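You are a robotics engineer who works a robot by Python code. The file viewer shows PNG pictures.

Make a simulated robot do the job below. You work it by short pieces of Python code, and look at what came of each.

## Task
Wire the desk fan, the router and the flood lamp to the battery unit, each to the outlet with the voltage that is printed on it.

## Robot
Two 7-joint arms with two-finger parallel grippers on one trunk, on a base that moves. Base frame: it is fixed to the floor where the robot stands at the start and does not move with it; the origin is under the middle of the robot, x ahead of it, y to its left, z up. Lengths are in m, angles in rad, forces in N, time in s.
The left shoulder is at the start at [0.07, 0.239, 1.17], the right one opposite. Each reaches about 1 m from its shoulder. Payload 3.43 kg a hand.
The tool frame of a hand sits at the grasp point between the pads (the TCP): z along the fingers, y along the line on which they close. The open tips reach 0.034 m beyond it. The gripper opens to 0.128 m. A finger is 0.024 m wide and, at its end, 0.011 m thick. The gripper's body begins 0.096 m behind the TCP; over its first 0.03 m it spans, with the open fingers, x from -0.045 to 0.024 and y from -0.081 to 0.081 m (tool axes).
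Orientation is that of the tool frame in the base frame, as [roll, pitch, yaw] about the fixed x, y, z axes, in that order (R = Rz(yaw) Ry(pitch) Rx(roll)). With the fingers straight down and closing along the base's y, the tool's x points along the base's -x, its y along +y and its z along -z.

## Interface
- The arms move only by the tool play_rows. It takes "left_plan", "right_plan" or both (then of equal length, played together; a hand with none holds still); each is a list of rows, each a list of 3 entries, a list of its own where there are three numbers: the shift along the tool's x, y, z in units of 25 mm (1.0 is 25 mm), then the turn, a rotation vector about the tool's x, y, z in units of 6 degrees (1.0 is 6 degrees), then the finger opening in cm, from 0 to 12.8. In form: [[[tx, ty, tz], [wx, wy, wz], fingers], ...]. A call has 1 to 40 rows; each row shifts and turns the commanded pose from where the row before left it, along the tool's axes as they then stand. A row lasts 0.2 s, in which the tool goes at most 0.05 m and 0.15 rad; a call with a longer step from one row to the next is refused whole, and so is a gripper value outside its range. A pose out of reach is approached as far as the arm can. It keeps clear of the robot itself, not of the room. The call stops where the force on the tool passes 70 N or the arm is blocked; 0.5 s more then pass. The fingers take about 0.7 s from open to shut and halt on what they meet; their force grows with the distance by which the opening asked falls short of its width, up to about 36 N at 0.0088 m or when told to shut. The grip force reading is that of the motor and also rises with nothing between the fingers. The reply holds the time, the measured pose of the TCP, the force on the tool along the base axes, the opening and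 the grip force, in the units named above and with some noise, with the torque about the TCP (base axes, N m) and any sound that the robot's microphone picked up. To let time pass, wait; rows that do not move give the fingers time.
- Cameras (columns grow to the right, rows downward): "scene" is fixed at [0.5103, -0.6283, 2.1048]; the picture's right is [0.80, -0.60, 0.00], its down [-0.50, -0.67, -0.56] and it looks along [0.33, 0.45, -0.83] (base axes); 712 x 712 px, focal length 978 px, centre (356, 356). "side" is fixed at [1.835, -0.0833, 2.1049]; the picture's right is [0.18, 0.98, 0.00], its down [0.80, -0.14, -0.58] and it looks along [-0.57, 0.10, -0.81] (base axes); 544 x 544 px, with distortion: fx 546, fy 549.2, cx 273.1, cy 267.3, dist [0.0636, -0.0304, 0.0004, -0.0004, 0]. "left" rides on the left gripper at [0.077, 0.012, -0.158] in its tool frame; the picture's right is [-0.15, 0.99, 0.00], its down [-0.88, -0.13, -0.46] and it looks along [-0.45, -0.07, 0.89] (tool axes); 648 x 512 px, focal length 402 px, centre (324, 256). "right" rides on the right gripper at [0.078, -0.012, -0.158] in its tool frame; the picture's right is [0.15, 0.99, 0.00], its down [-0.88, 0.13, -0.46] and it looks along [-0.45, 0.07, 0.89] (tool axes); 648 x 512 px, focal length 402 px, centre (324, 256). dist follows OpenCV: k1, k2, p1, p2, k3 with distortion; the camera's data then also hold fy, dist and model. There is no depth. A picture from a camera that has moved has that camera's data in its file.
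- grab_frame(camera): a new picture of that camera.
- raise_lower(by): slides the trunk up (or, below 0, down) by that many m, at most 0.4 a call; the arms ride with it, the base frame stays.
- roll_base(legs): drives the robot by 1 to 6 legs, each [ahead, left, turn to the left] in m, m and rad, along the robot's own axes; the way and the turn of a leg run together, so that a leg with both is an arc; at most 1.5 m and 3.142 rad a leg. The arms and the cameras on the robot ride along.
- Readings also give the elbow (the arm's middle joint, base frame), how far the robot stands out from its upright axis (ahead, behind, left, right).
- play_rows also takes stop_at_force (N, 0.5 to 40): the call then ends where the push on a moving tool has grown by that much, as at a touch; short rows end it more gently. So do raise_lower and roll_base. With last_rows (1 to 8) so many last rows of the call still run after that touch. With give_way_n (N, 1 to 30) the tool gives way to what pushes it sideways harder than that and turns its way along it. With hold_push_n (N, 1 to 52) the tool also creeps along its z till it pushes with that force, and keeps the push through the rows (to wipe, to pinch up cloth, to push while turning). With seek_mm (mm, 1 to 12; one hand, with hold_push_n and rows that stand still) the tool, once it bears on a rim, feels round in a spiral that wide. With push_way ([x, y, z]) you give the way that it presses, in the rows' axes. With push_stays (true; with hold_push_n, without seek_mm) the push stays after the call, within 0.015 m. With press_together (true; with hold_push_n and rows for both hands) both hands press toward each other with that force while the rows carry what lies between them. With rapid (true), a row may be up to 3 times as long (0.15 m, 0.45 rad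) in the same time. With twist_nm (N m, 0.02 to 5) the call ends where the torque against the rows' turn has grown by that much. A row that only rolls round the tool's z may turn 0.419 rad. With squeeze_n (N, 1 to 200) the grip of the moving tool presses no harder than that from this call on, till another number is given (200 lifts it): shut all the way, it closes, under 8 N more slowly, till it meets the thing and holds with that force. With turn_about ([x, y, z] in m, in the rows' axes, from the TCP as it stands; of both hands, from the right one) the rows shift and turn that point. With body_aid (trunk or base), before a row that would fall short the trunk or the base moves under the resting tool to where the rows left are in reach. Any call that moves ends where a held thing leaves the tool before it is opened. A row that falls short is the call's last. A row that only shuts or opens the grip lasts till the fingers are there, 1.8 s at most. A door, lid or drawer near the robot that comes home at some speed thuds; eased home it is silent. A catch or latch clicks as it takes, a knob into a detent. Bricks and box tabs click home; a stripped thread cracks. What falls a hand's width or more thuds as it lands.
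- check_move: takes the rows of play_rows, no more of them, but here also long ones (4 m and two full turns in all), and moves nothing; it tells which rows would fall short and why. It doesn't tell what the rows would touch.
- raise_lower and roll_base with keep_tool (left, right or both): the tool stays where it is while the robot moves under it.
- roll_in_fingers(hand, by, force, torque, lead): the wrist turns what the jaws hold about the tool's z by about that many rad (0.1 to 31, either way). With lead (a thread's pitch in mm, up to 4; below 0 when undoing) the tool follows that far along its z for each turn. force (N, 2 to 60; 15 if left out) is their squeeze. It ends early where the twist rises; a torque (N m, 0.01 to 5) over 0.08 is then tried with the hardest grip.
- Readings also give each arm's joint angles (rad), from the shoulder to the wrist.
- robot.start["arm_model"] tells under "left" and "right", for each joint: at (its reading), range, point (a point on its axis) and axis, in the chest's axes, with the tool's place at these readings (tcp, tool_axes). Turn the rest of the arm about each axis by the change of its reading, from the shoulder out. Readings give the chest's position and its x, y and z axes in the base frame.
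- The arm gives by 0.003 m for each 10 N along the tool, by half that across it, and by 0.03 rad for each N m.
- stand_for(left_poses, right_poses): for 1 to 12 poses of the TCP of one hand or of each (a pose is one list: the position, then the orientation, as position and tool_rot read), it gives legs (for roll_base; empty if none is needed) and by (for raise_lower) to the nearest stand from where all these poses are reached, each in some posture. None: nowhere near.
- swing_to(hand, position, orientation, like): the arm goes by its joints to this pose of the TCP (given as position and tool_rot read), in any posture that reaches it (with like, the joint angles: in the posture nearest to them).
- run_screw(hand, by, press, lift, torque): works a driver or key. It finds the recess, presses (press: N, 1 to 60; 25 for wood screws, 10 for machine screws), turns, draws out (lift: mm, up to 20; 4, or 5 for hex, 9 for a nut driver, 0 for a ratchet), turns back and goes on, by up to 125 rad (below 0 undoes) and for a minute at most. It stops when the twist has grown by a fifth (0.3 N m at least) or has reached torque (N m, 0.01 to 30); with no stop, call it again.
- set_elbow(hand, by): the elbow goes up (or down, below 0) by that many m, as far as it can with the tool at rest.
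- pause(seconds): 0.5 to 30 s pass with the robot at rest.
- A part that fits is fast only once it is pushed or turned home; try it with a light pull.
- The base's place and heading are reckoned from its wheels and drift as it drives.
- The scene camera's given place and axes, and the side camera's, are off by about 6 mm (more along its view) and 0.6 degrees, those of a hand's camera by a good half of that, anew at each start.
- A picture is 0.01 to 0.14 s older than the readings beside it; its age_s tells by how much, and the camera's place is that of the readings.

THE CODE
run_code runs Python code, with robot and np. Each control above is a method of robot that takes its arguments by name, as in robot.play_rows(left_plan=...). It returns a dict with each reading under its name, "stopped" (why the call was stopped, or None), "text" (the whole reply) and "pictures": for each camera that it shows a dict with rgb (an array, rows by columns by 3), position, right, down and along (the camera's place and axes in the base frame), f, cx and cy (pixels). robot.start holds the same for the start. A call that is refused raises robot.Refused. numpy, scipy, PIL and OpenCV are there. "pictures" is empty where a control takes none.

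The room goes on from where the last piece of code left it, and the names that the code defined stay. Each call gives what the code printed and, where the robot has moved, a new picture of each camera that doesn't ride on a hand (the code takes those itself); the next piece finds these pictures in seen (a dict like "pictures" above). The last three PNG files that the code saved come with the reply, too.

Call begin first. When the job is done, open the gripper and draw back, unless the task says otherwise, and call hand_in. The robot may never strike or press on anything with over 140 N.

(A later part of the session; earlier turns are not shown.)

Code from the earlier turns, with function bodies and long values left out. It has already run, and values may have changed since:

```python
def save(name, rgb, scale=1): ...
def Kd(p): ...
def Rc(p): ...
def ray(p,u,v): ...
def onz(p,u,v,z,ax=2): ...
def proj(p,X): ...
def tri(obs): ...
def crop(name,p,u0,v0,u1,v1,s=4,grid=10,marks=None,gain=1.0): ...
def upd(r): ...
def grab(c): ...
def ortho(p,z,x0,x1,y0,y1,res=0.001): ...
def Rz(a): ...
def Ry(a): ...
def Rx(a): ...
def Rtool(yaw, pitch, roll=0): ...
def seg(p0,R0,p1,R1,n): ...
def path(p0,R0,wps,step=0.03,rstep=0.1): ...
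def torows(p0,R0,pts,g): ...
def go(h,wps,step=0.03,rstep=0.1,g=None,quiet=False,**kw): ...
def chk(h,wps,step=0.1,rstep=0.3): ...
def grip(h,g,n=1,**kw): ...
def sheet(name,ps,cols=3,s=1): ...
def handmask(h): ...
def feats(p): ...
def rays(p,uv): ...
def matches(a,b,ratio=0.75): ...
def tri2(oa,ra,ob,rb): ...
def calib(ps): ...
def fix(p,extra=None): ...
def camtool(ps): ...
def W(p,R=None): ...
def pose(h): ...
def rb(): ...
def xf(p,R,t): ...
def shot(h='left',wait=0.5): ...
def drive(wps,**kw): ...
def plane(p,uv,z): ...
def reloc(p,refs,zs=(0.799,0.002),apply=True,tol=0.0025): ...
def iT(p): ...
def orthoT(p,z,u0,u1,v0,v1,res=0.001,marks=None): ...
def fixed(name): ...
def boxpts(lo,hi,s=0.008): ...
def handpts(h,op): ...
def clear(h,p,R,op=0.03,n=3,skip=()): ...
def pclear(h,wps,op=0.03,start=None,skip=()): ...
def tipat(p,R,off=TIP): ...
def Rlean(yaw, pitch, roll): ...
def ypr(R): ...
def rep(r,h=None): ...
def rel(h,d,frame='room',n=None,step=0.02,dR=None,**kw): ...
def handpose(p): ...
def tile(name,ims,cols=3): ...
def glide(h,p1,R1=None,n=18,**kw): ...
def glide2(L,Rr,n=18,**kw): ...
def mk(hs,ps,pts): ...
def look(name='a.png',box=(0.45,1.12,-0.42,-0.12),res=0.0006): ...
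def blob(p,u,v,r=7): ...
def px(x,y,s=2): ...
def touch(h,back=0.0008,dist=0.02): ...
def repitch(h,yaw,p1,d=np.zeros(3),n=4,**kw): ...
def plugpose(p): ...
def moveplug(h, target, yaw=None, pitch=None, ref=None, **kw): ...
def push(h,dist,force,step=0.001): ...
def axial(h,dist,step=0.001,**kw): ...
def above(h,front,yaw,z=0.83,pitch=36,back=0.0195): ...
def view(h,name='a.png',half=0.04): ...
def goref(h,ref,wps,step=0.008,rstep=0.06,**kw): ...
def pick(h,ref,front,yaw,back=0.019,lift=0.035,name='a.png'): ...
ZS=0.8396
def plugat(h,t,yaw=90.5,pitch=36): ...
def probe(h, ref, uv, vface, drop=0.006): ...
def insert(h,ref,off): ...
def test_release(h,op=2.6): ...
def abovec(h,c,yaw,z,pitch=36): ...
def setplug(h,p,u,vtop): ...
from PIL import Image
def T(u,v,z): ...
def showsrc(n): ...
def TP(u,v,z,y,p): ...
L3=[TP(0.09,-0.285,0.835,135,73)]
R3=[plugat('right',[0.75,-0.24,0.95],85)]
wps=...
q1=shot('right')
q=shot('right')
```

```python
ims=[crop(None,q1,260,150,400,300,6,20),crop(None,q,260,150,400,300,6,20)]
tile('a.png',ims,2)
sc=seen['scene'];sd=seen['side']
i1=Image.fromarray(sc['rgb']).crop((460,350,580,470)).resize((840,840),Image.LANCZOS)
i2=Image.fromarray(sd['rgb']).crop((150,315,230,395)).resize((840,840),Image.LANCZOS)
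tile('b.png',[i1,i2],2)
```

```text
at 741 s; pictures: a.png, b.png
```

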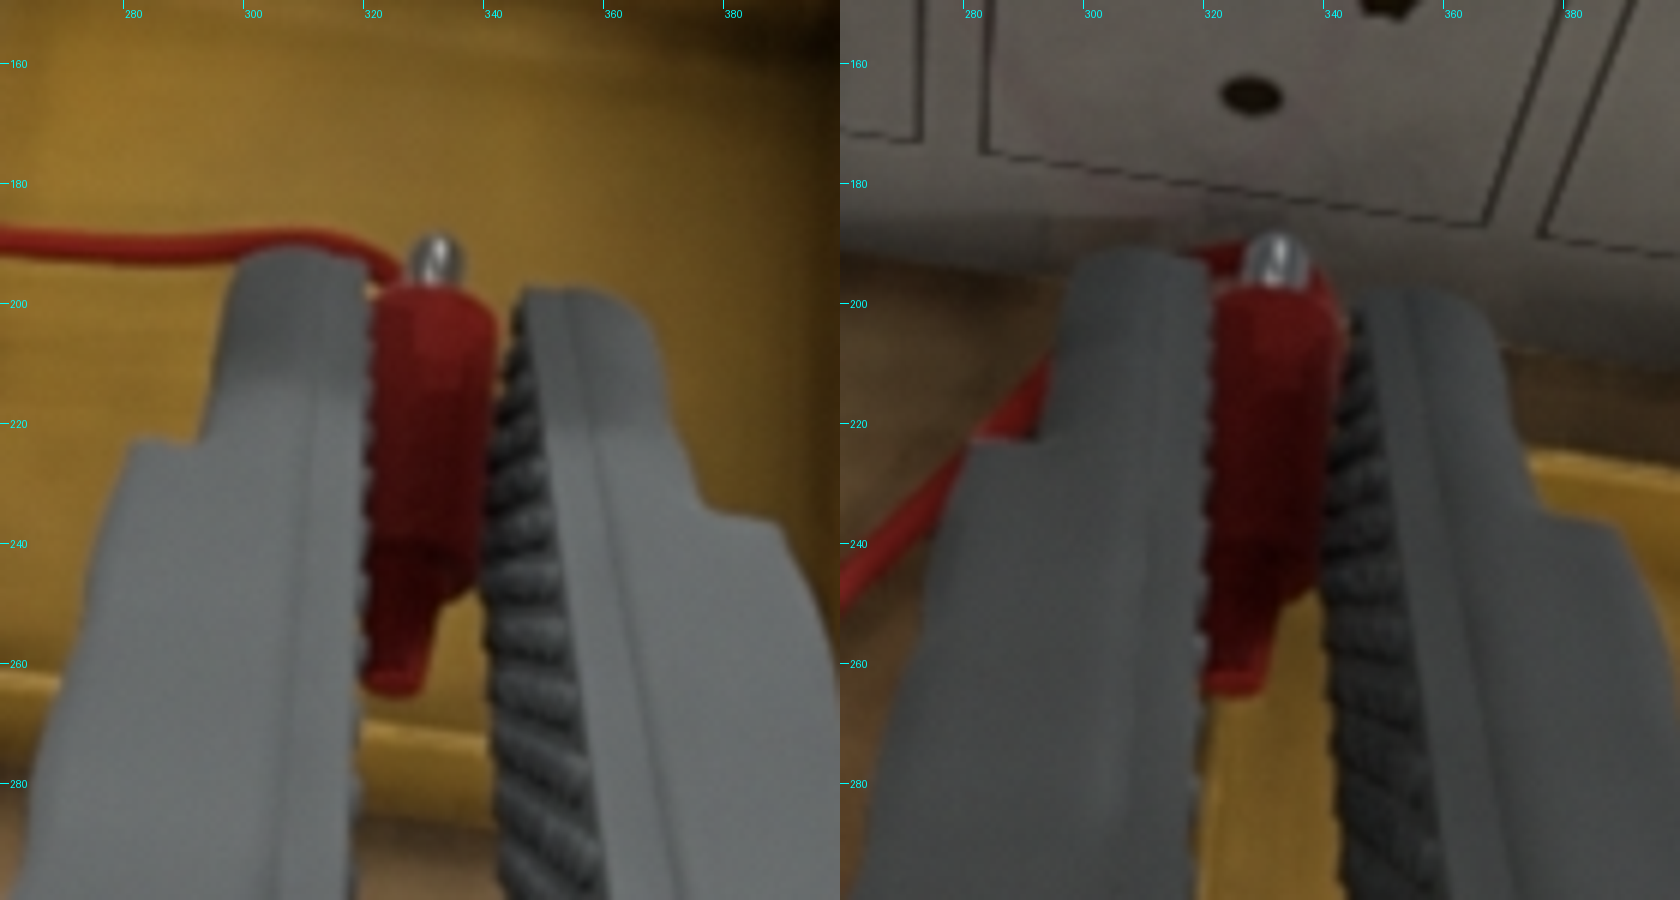

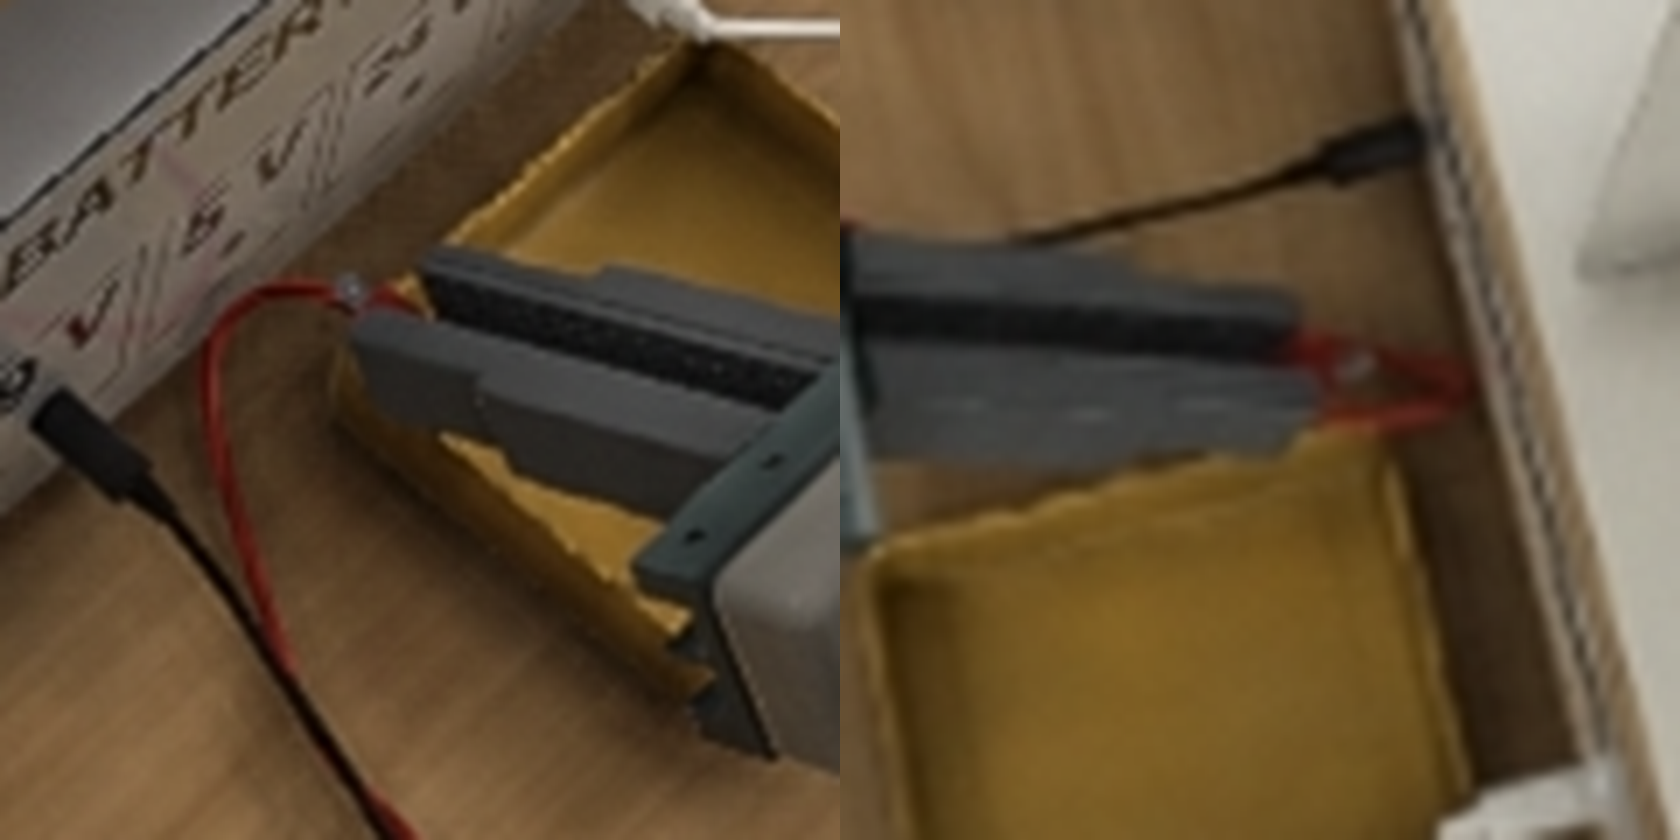

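```python
L4=[TP(0.08,-0.31,0.85,135,73),TP(-0.10,-0.32,0.87,135,73)]
pclear('left',L4,0.012); chk('left',L4)
go('right',[plugat('right',[0.59,-0.24,0.875])],step=0.008)
go('left',L4,step=0.008,stop_at_force=4)
q=shot('right'); Image.fromarray(q['rgb']).resize((1296,1024),Image.LANCZOS).save('b.png')
```

```text
0 [ 0.086  -0.316   0.8777] min (0.03, 'cam', 'shelf') end [(0.046, 'cam', 'shelf'), (0.056, 'cam', 'card0')]
1 [-0.094  -0.326   0.8977] min (0.047, 'cam', 'shelf') end [(0.08, 'body', 'side1'), (0.082, 'body', 'shelf')]
3 rows: every row is in reach
right tcp [ 0.5909 -0.2864  0.8997] tip [ 0.5906 -0.2629  0.8828] ypr [90.5 35.7 -0.3] F [ 0.4  0.4 -0.5] T [ 0.02 -0.04 -0.03] open 0.0113 gf 35.8 elb [ 0.77 -0.75  1.14]
  t 742.4 stopped None []
left tcp [-0.0954 -0.3248  0.8956] tip [-0.1013 -0.3188  0.8679] ypr [134.8  73.    0.1] F [ 0.5  0.5 -0.6] T [-0.   -0.01  0.01] open 0.0117 gf 22.8 elb [-0.33 -0.43  1.3 ]
  t 752.1 stopped None []
at 753 s; pictures: scene, side, b.png
```

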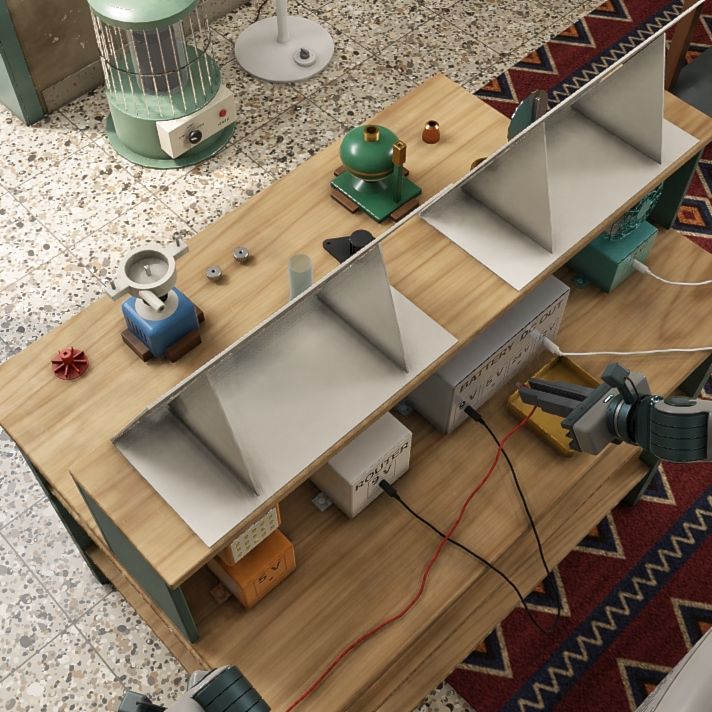

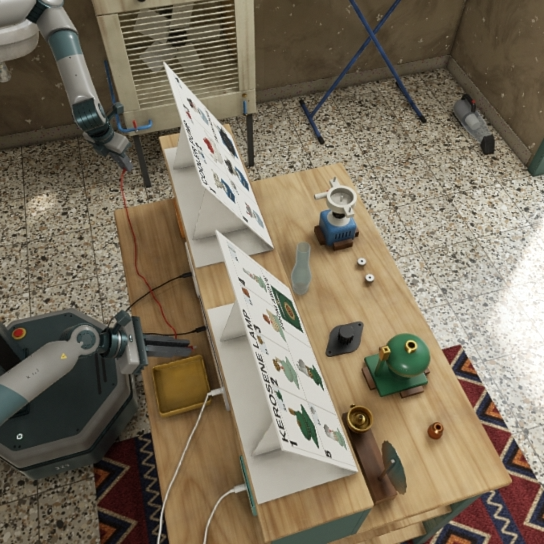

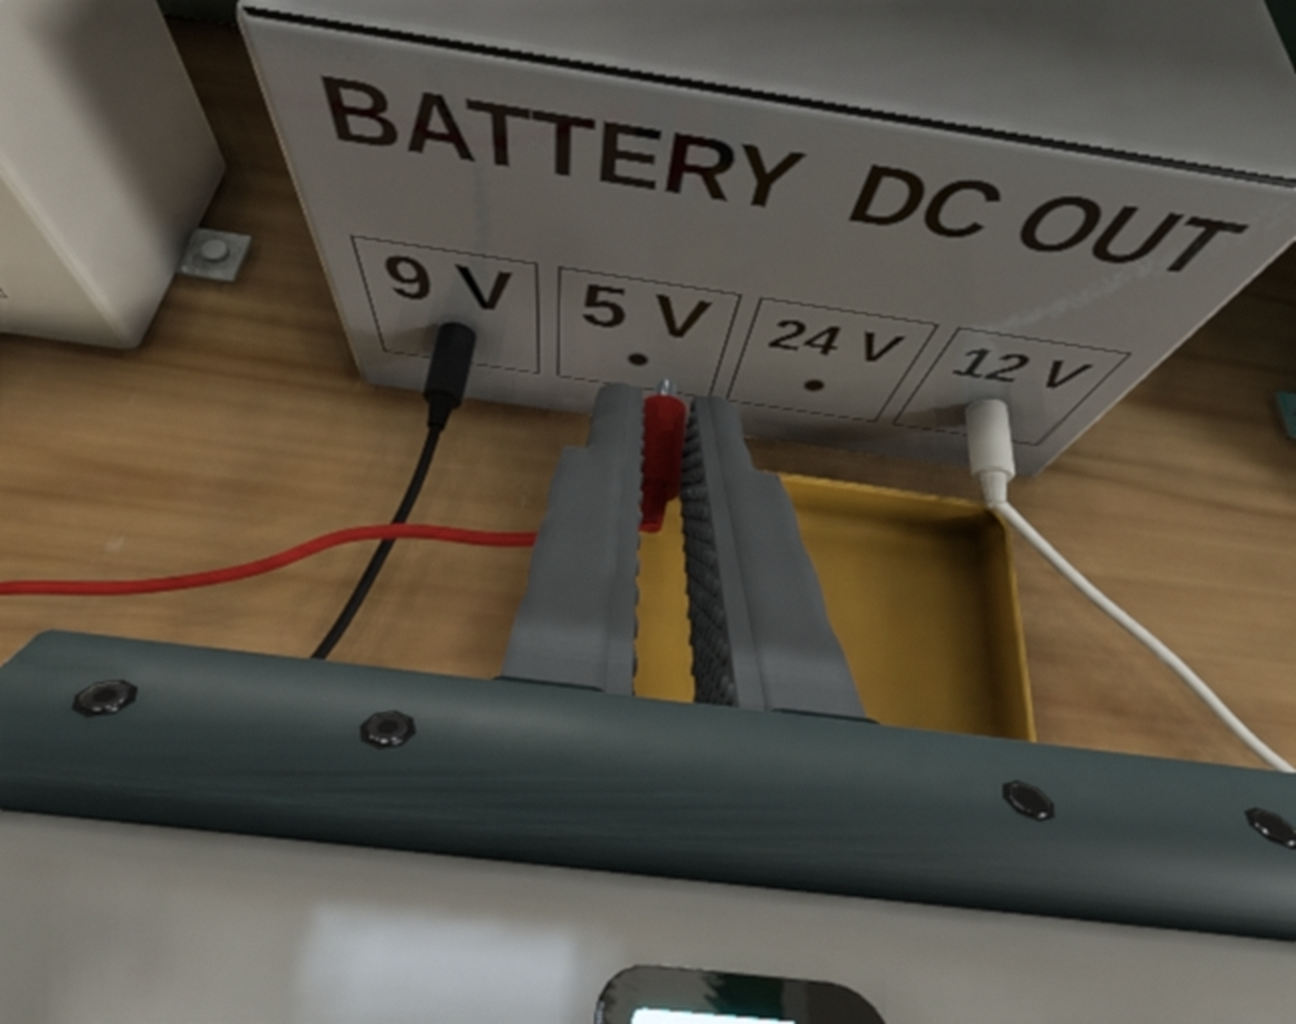

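```python
goref('right',q,[plugat('right',[0.584,-0.228,ZS+0.012]),plugat('right',[0.584,-0.22,ZS+0.003])])
pic=shot('right'); Image.fromarray(pic['rgb']).resize((1296,1024),Image.LANCZOS).save('b.png')
print(plugpose(pic), proj(pic,np.array([0.584,-0.205,ZS])))
```

```text
right tcp [ 0.5872 -0.2666  0.8693] tip [ 0.5872 -0.2431  0.8523] ypr [90.1 36.   0.1] F [-0.1  0.3 -0.1] T [-0.03 -0.01  0.  ] open 0.0113 gf 36.4 elb [ 0.75 -0.73  1.12]
  t 755.4 stopped None []
(array([ 0.5864, -0.2199,  0.8426]), array([ 0.003 ,  0.9999, -0.0044])) [329.5724 170.3082]
at 756 s; pictures: scene, side, b.png
```

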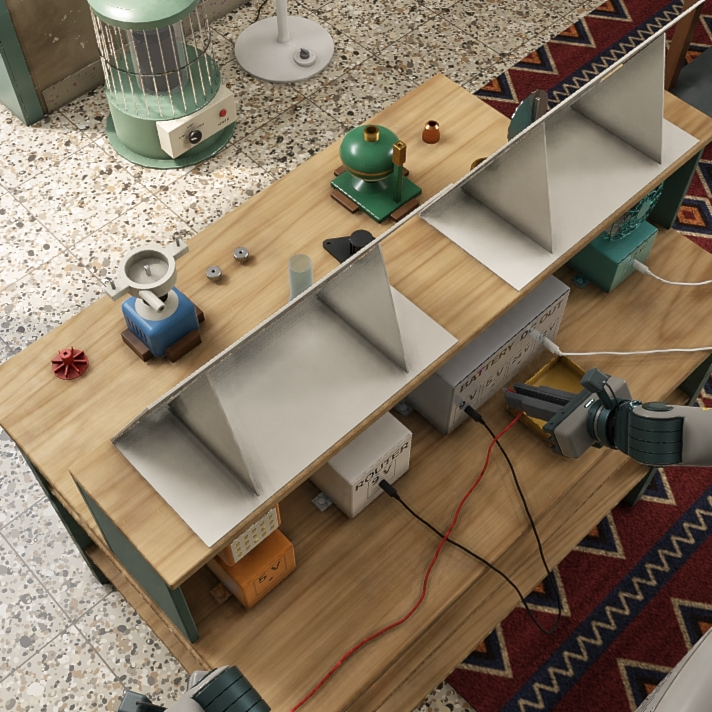

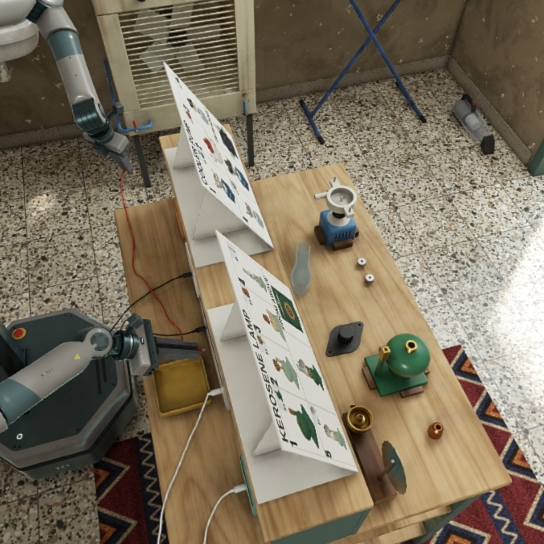

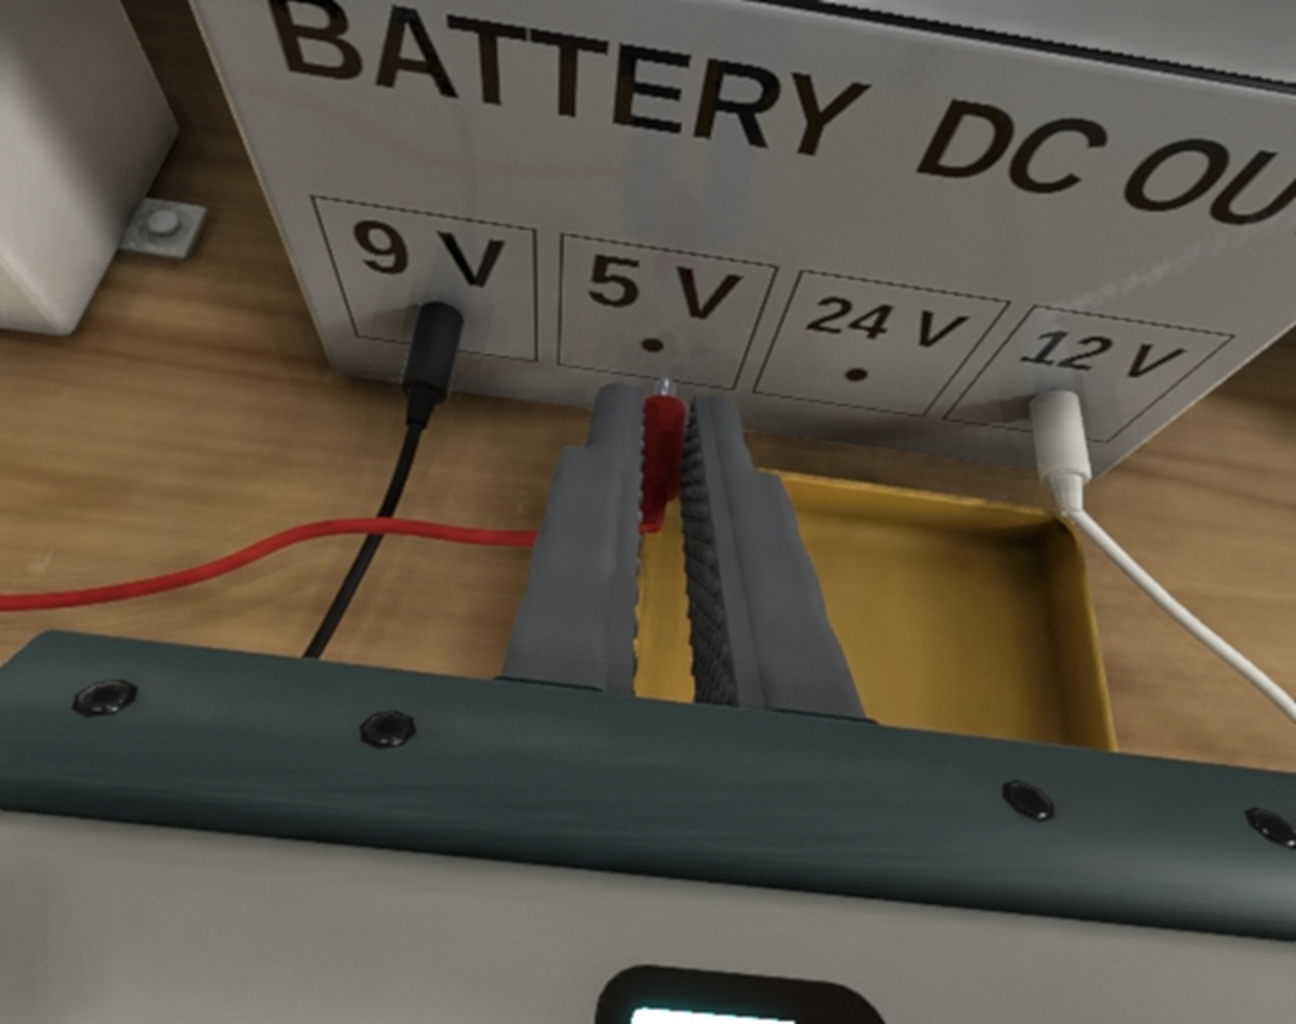

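```python
hp=px(652,344)
g=onz(pic,*blob(pic,*hp),ZS); print(g)
pic2,off=probe('right',pic,hp,g[1],drop=0.0055)
```

```text
[ 0.582  -0.2067  0.8396]
hole px [325.7583 172.1459] socket guess [ 0.582  -0.2067  0.8396]
right tcp [ 0.5811 -0.2592  0.8589] tip [ 0.5812 -0.2357  0.8419] ypr [89.9 36.   0.2] F [ 0.5 -0.3 -0.4] T [-0.   -0.01  0.02] open 0.0113 gf 36.0 elb [ 0.74 -0.73  1.11]
  t 756.8 stopped None []
right tcp [ 0.5811 -0.2506  0.859 ] tip [ 0.5812 -0.2272  0.8419] ypr [90.  36.1  0.2] F [-0.2 -0.4 -1. ] T [-0.05  0.03 -0.01] open 0.0113 gf 36.2 elb [ 0.74 -0.72  1.11]
  t 759.5 stopped stopped in row 11 (right hand): the force on the tool changed by as much as was asked; the commanded pose now lies on the row's line, as far along as the tool got ["stopped in row 11 (right hand): the force on the tool changed by as much as was asked; the commanded pose now lies on the row's line, as far along as the tool got"]
  went [0.0001 0.0086 0.0001]
touched True tip [ 0.5809 -0.2065  0.8339] hole px [335.0859 184.2187] socket [ 0.5817 -0.2065  0.8385] offset [0.0009 0.     0.0046]
at 760 s; pictures: scene, side, a.png
```

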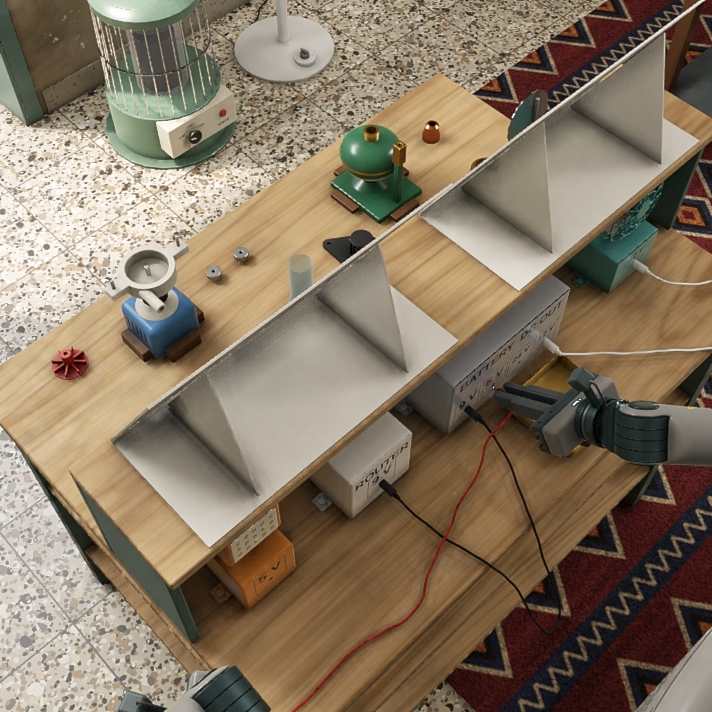

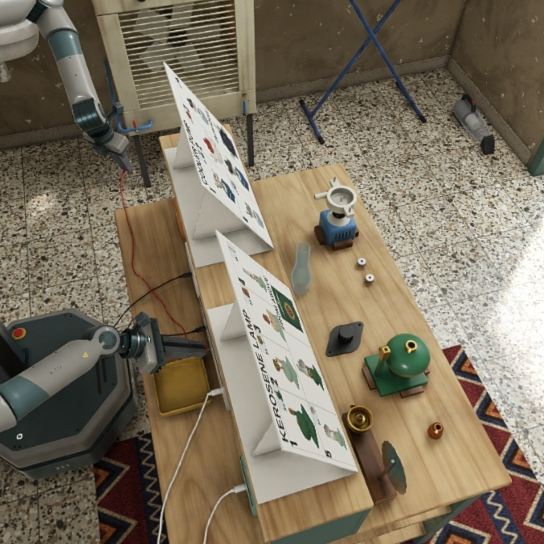

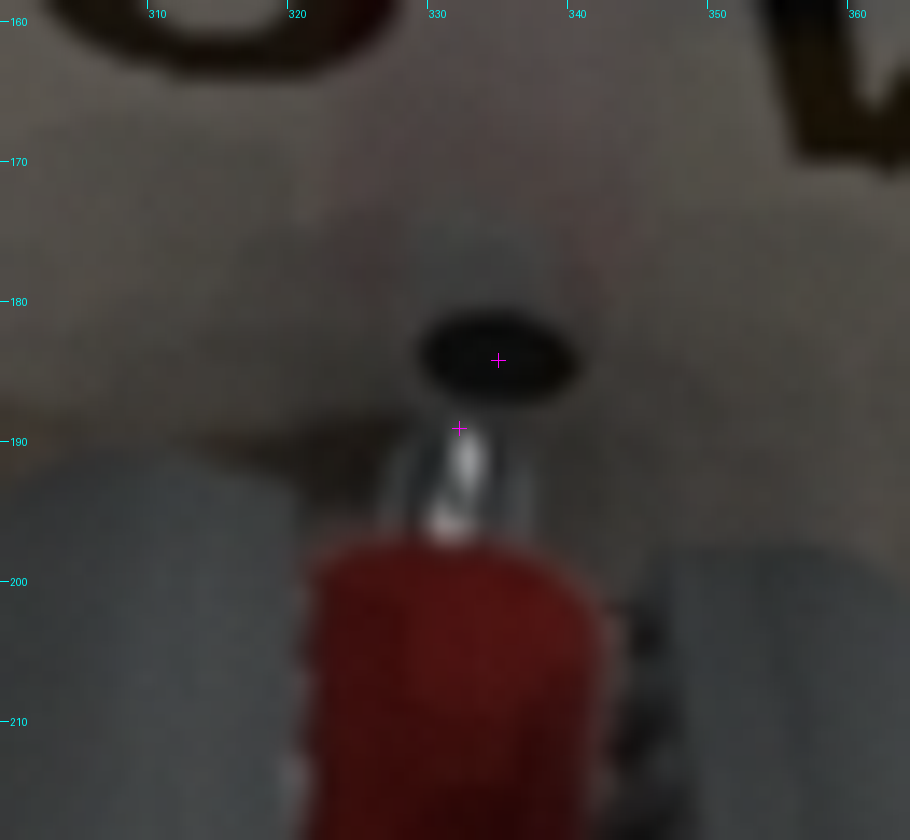

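```python
r=insert('right',pic2,off)
```

```text
right tcp [ 0.5817 -0.2476  0.864 ] tip [ 0.5816 -0.2242  0.8469] ypr [90.1 36.2  0.1] F [-1.4  1.2 -1.2] T [ 0.01 -0.   -0.01] open 0.0113 gf 36.4 elb [ 0.75 -0.72  1.11]
  t 764.1 stopped stopped in row 9 (right hand): the force on the tool changed by as much as was asked; the commanded pose now lies on the row's line, as far along as the tool got ["stopped in row 9 (right hand): the force on the tool changed by as much as was asked; the commanded pose now lies on the row's line, as far along as the tool got"]
  went [-0.0012  0.0075 -0.0008]
depth 0.004553043007715946
right tcp [ 0.5826 -0.2418  0.8642] tip [ 0.5826 -0.2186  0.8469] ypr [90.  36.7  0.1] F [-0.2 -3.1 -0.4] T [-0.07  0.02  0.03] open 0.0113 gf 35.8 elb [ 0.75 -0.71  1.11]
  t 767.5 stopped stopped in row 12 (right hand): the force on the tool changed by as much as was asked; the commanded pose now lies on the row's line, as far along as the tool got ['heard: snap', "stopped in row 12 (right hand): the force on the tool changed by as much as was asked; the commanded pose now lies on the row's line, as far along as the tool got"]
  went [0.0009 0.0058 0.0002]
depth 0.010260349612172398 F [-1.9975 -2.3195 -0.8   ]
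at 768 s; pictures: scene, side, a.png
```

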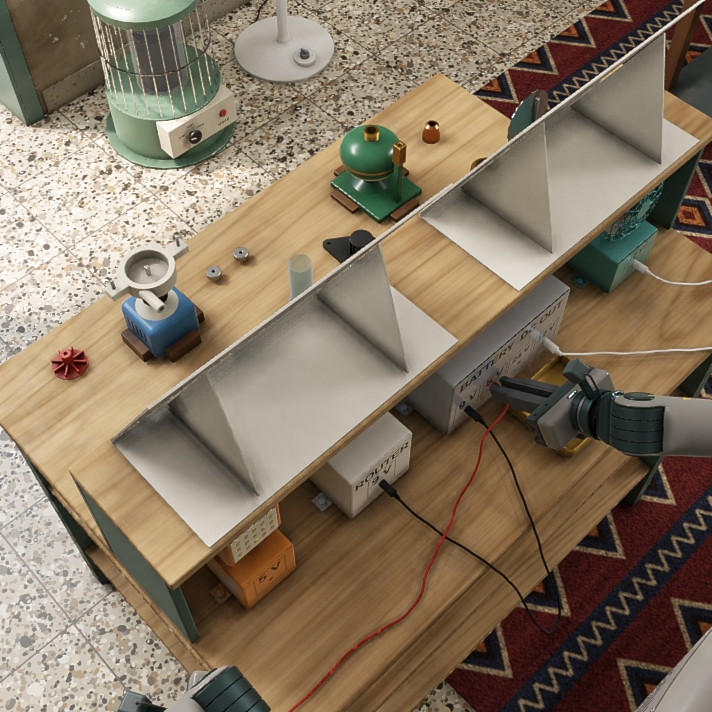

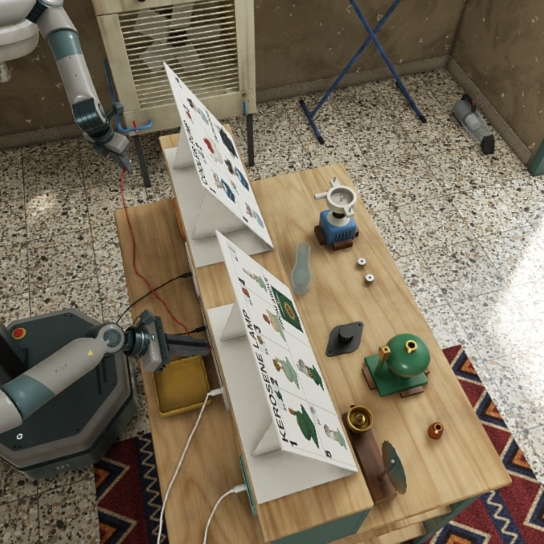

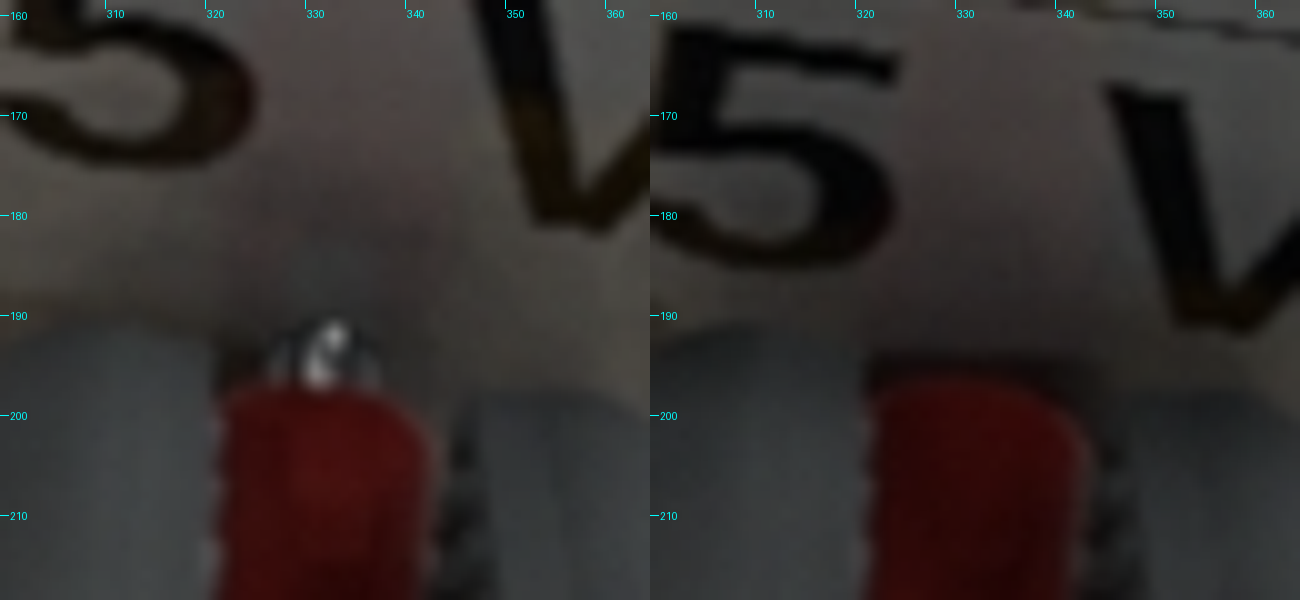

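```python
test_release('right',2.4)
rel('right',[-0.03,-0.05,0.06])
q=shot('right'); Image.fromarray(q['rgb']).resize((1296,1024),Image.LANCZOS).save('b.png')
for yy in (100,120,135,150,165):
    print(yy,end=' '); chk('right',[above('right',np.array([0.35,-0.30]),95,0.92),above('right',np.array([0.11,-0.28]),yy,0.88),above('right',np.array([0.11,-0.28]),yy,0.80)])
```

```text
axial -0.001 tip [ 0.5823 -0.1942  0.8393] F [-1.4  0.5 -0.2] []
axial -0.0007 tip [ 0.5823 -0.1942  0.8393] F [-1.4  2.9 -0.5] []
axial 0.004 tip [ 0.5823 -0.1941  0.8393] F [-0.9 -4.5 -1. ] []
axial -0.002 tip [ 0.5823 -0.1941  0.8394] F [ 0.7 -3.9  0.3] []
right tcp [ 0.5831 -0.2415  0.8641] tip [ 0.583  -0.2181  0.8469] ypr [90.3 36.3 -0.1] F [ 0.   0.4 -0.1] T [-0.05  0.   -0.04] open 0.0244 gf 0.1 elb [ 0.74 -0.71  1.11]
  t 773.5 stopped None []
right tcp [ 0.5511 -0.304   0.9605] tip [ 0.551  -0.2807  0.9433] ypr [90.2 36.4 -0.1] F [-0.5 -0.2  0.6] T [-0.01  0.02  0.  ] open 0.0244 gf 0.0 elb [ 0.78 -0.74  1.15]
  t 776.3 stopped None []
100 7 rows: every row is in reach
120 7 rows: every row is in reach
135 7 rows: every row is in reach
150 8 rows: every row is in reach
165 9 rows: every row is in reach
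at 777 s; pictures: scene, side, b.png
```

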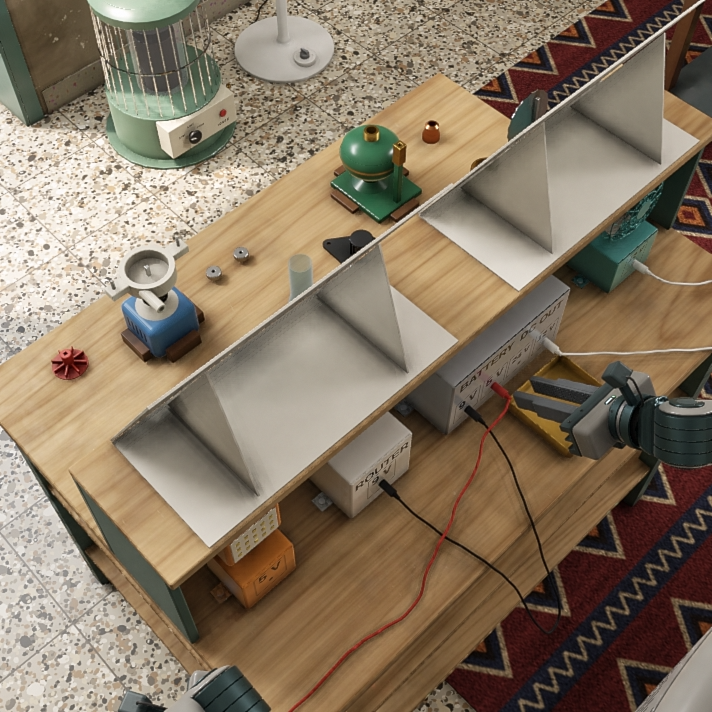

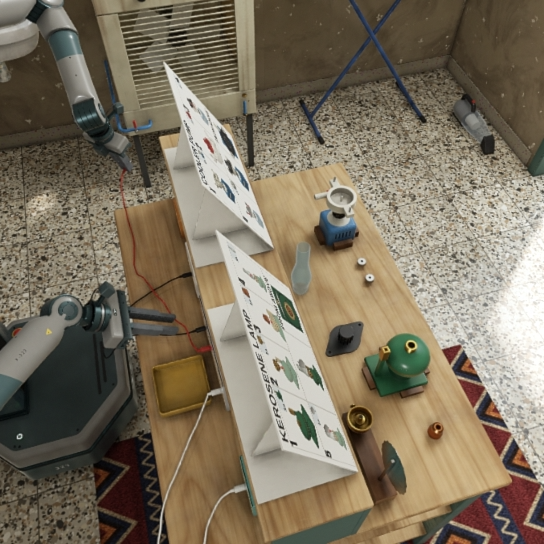

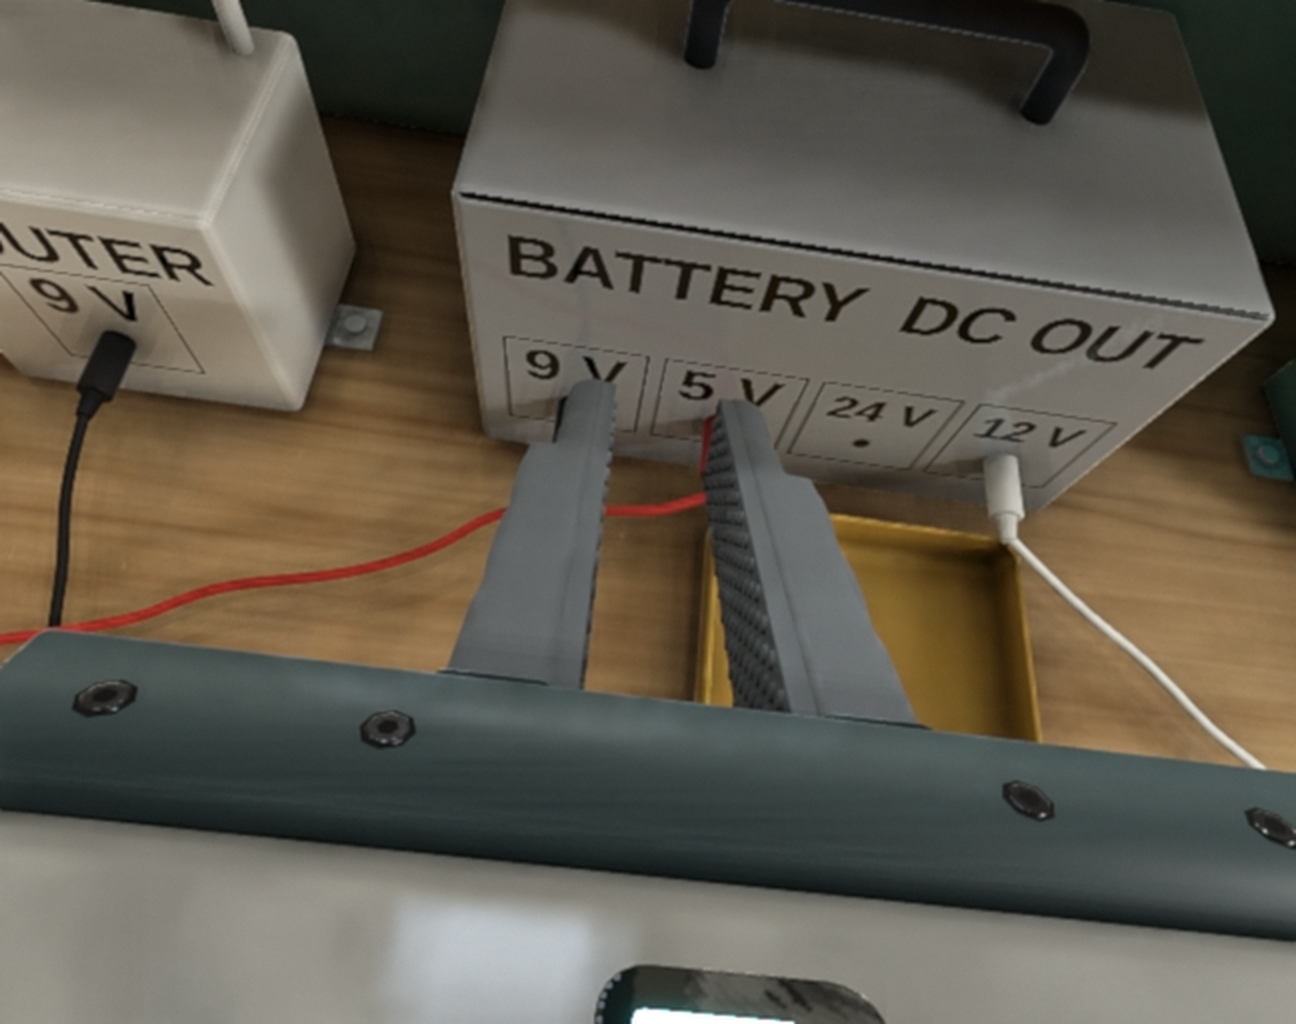

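```python
L5=[TP(-0.06,-0.30,0.845,150,75),TP(0.06,-0.297,0.83,150,75)]
pclear('left',L5+[TP(0.06,-0.297,0.808,150,75)],0.022); chk('left',L5+[TP(0.06,-0.297,0.805,150,75)])
for yy in (135,150,165):
    print(yy,end=' '); chk('right',[above('right',np.array([0.35,-0.30]),95,0.92),above('right',np.array([0.05,-0.29]),yy,0.88),above('right',np.array([0.05,-0.29]),yy,0.80)])
```

```text
0 [-0.0535 -0.3038  0.873 ] min (0.036, 'body', 'side1') end [(0.036, 'body', 'side1'), (0.046, 'body', 'shelf')]
1 [ 0.0665 -0.3008  0.858 ] min (0.028, 'body', 'flood') end [(0.028, 'body', 'flood'), (0.035, 'cam', 'side1')]
2 [ 0.0665 -0.3008  0.836 ] min (0.028, 'body', 'flood') end [(0.028, 'body', 'flood'), (0.035, 'cam', 'side1')]
4 rows: every row is in reach
135 7 rows: every row is in reach
150 8 rows: every row is in reach
165 9 rows: every row is in reach
at 777 s; pictures: scene, side
```

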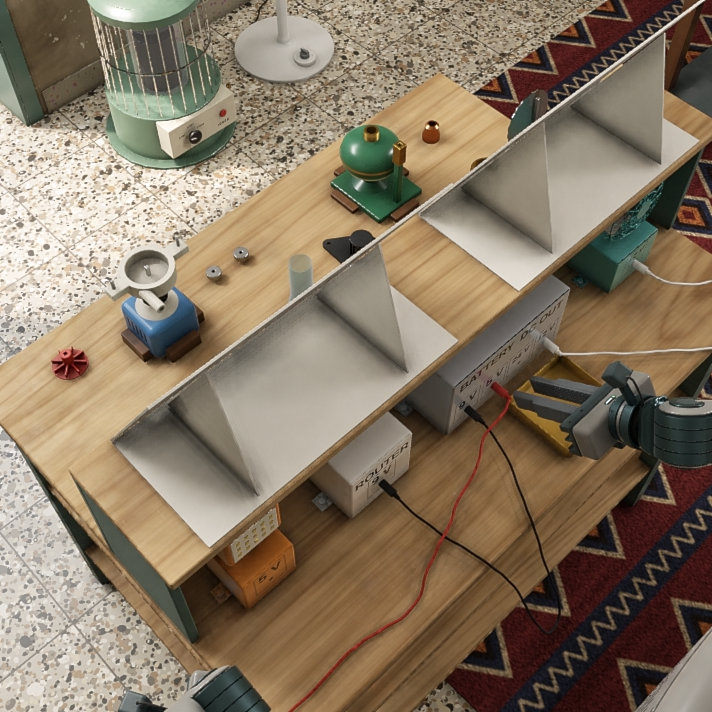

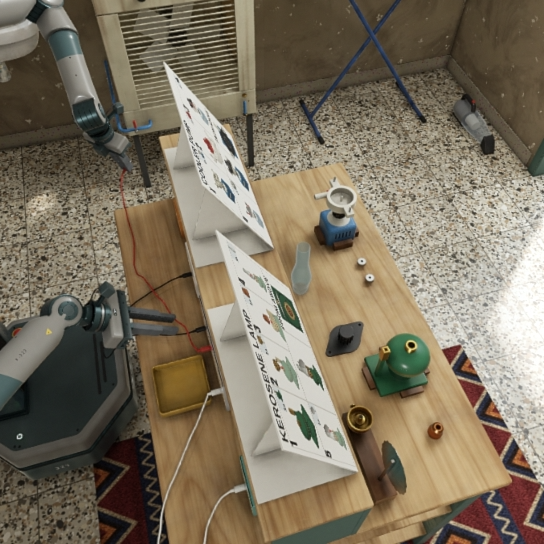

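```python
go('left',L5,step=0.008,rstep=0.05)
robot.pause(seconds=1.5)
q=shot('left'); Image.fromarray(q['rgb']).resize((1296,1024),Image.LANCZOS).save('b.png')
```

```text
left tcp [ 0.068  -0.3003  0.859 ] tip [ 0.0616 -0.2967  0.831 ] ypr [149.8  75.1  -0.1] F [ 0.8 -0.  -0.8] T [-0.05  0.03  0.  ] open 0.0117 gf 23.1 elb [-0.19 -0.36  1.23]
  t 781.8 stopped None []
at 784 s; pictures: scene, side, b.png
```

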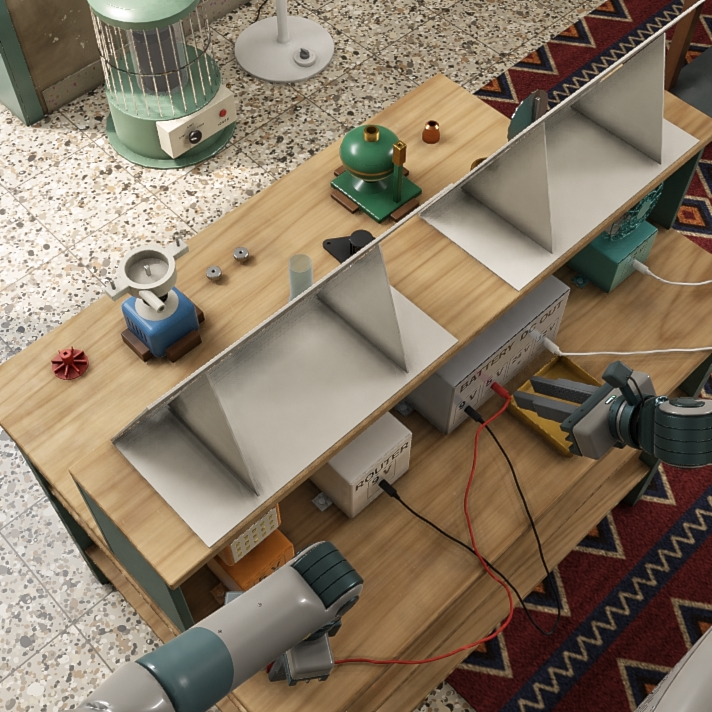

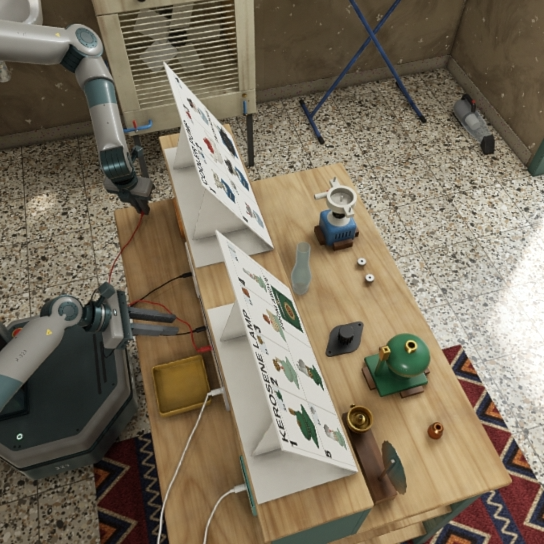

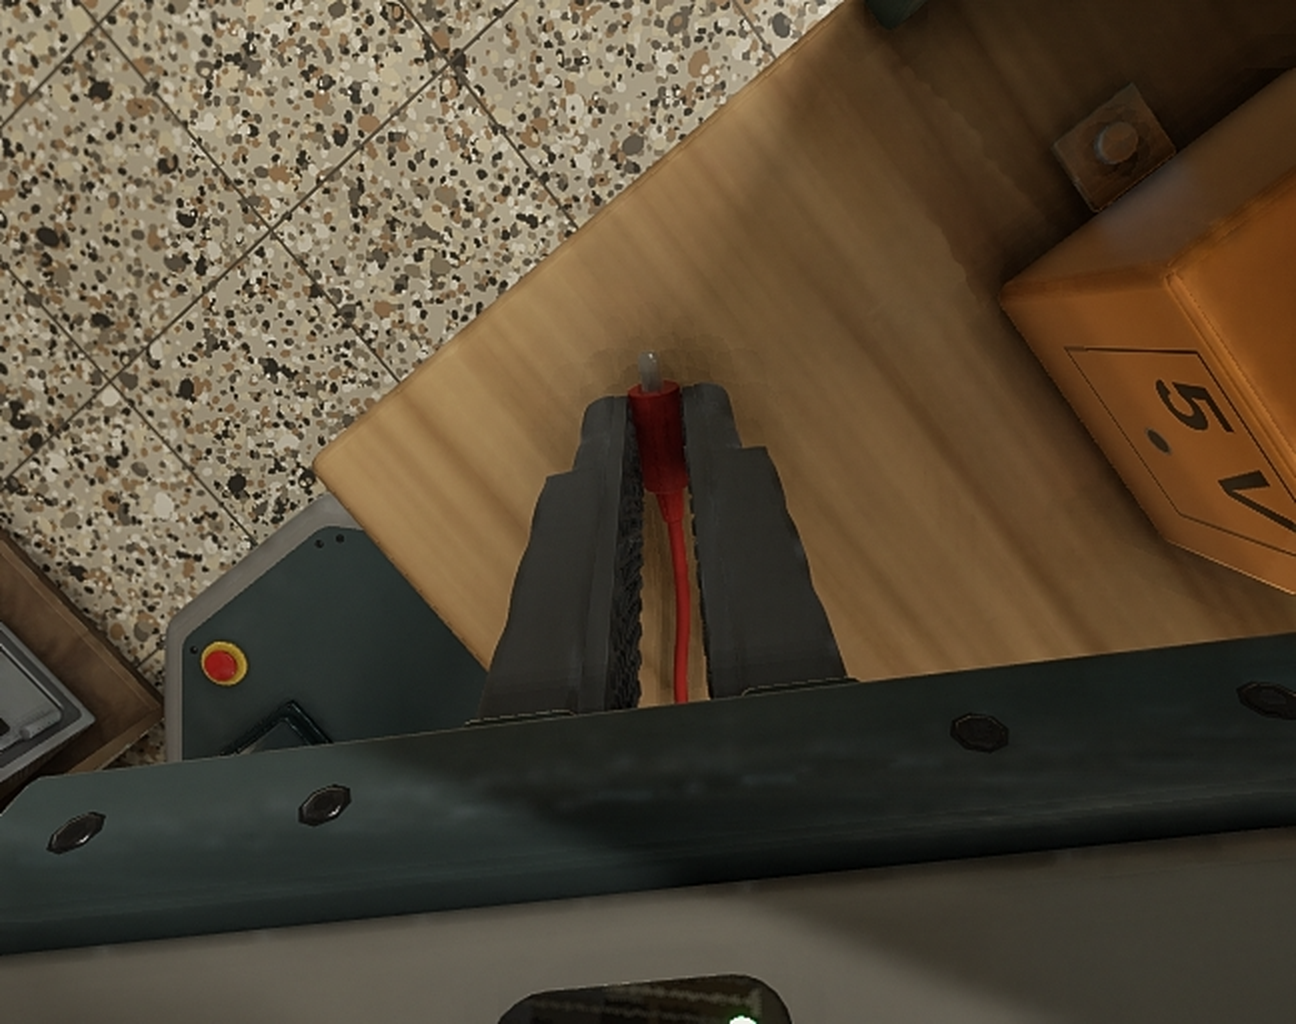

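```python
rel('left',[0,0,-0.010],step=0.004,quiet=True)
touch('left',0.0006)
qa=shot('left')
grip('left',1.55)
qb=shot('left')
robot.pause(seconds=1.5)
qc=shot('left')
tile('a.png',[crop(None,x,270,150,390,330,4,20) for x in (qa,qb,qc)],3)
```

```text
touch True corner [ 0.0693 -0.3017  0.8014] F [-0.8  0.   0. ]
left tcp [ 0.0673 -0.2995  0.8383] tip [ 0.0608 -0.2959  0.8103] ypr [149.8  75.2  -0.2] F [-0.2 -1.1 -0.1] T [-0.02  0.01  0.  ] open 0.0156 gf 0.2 elb [-0.18 -0.36  1.21]
  t 788.3 stopped None []
at 791 s; pictures: scene, side, a.png
```

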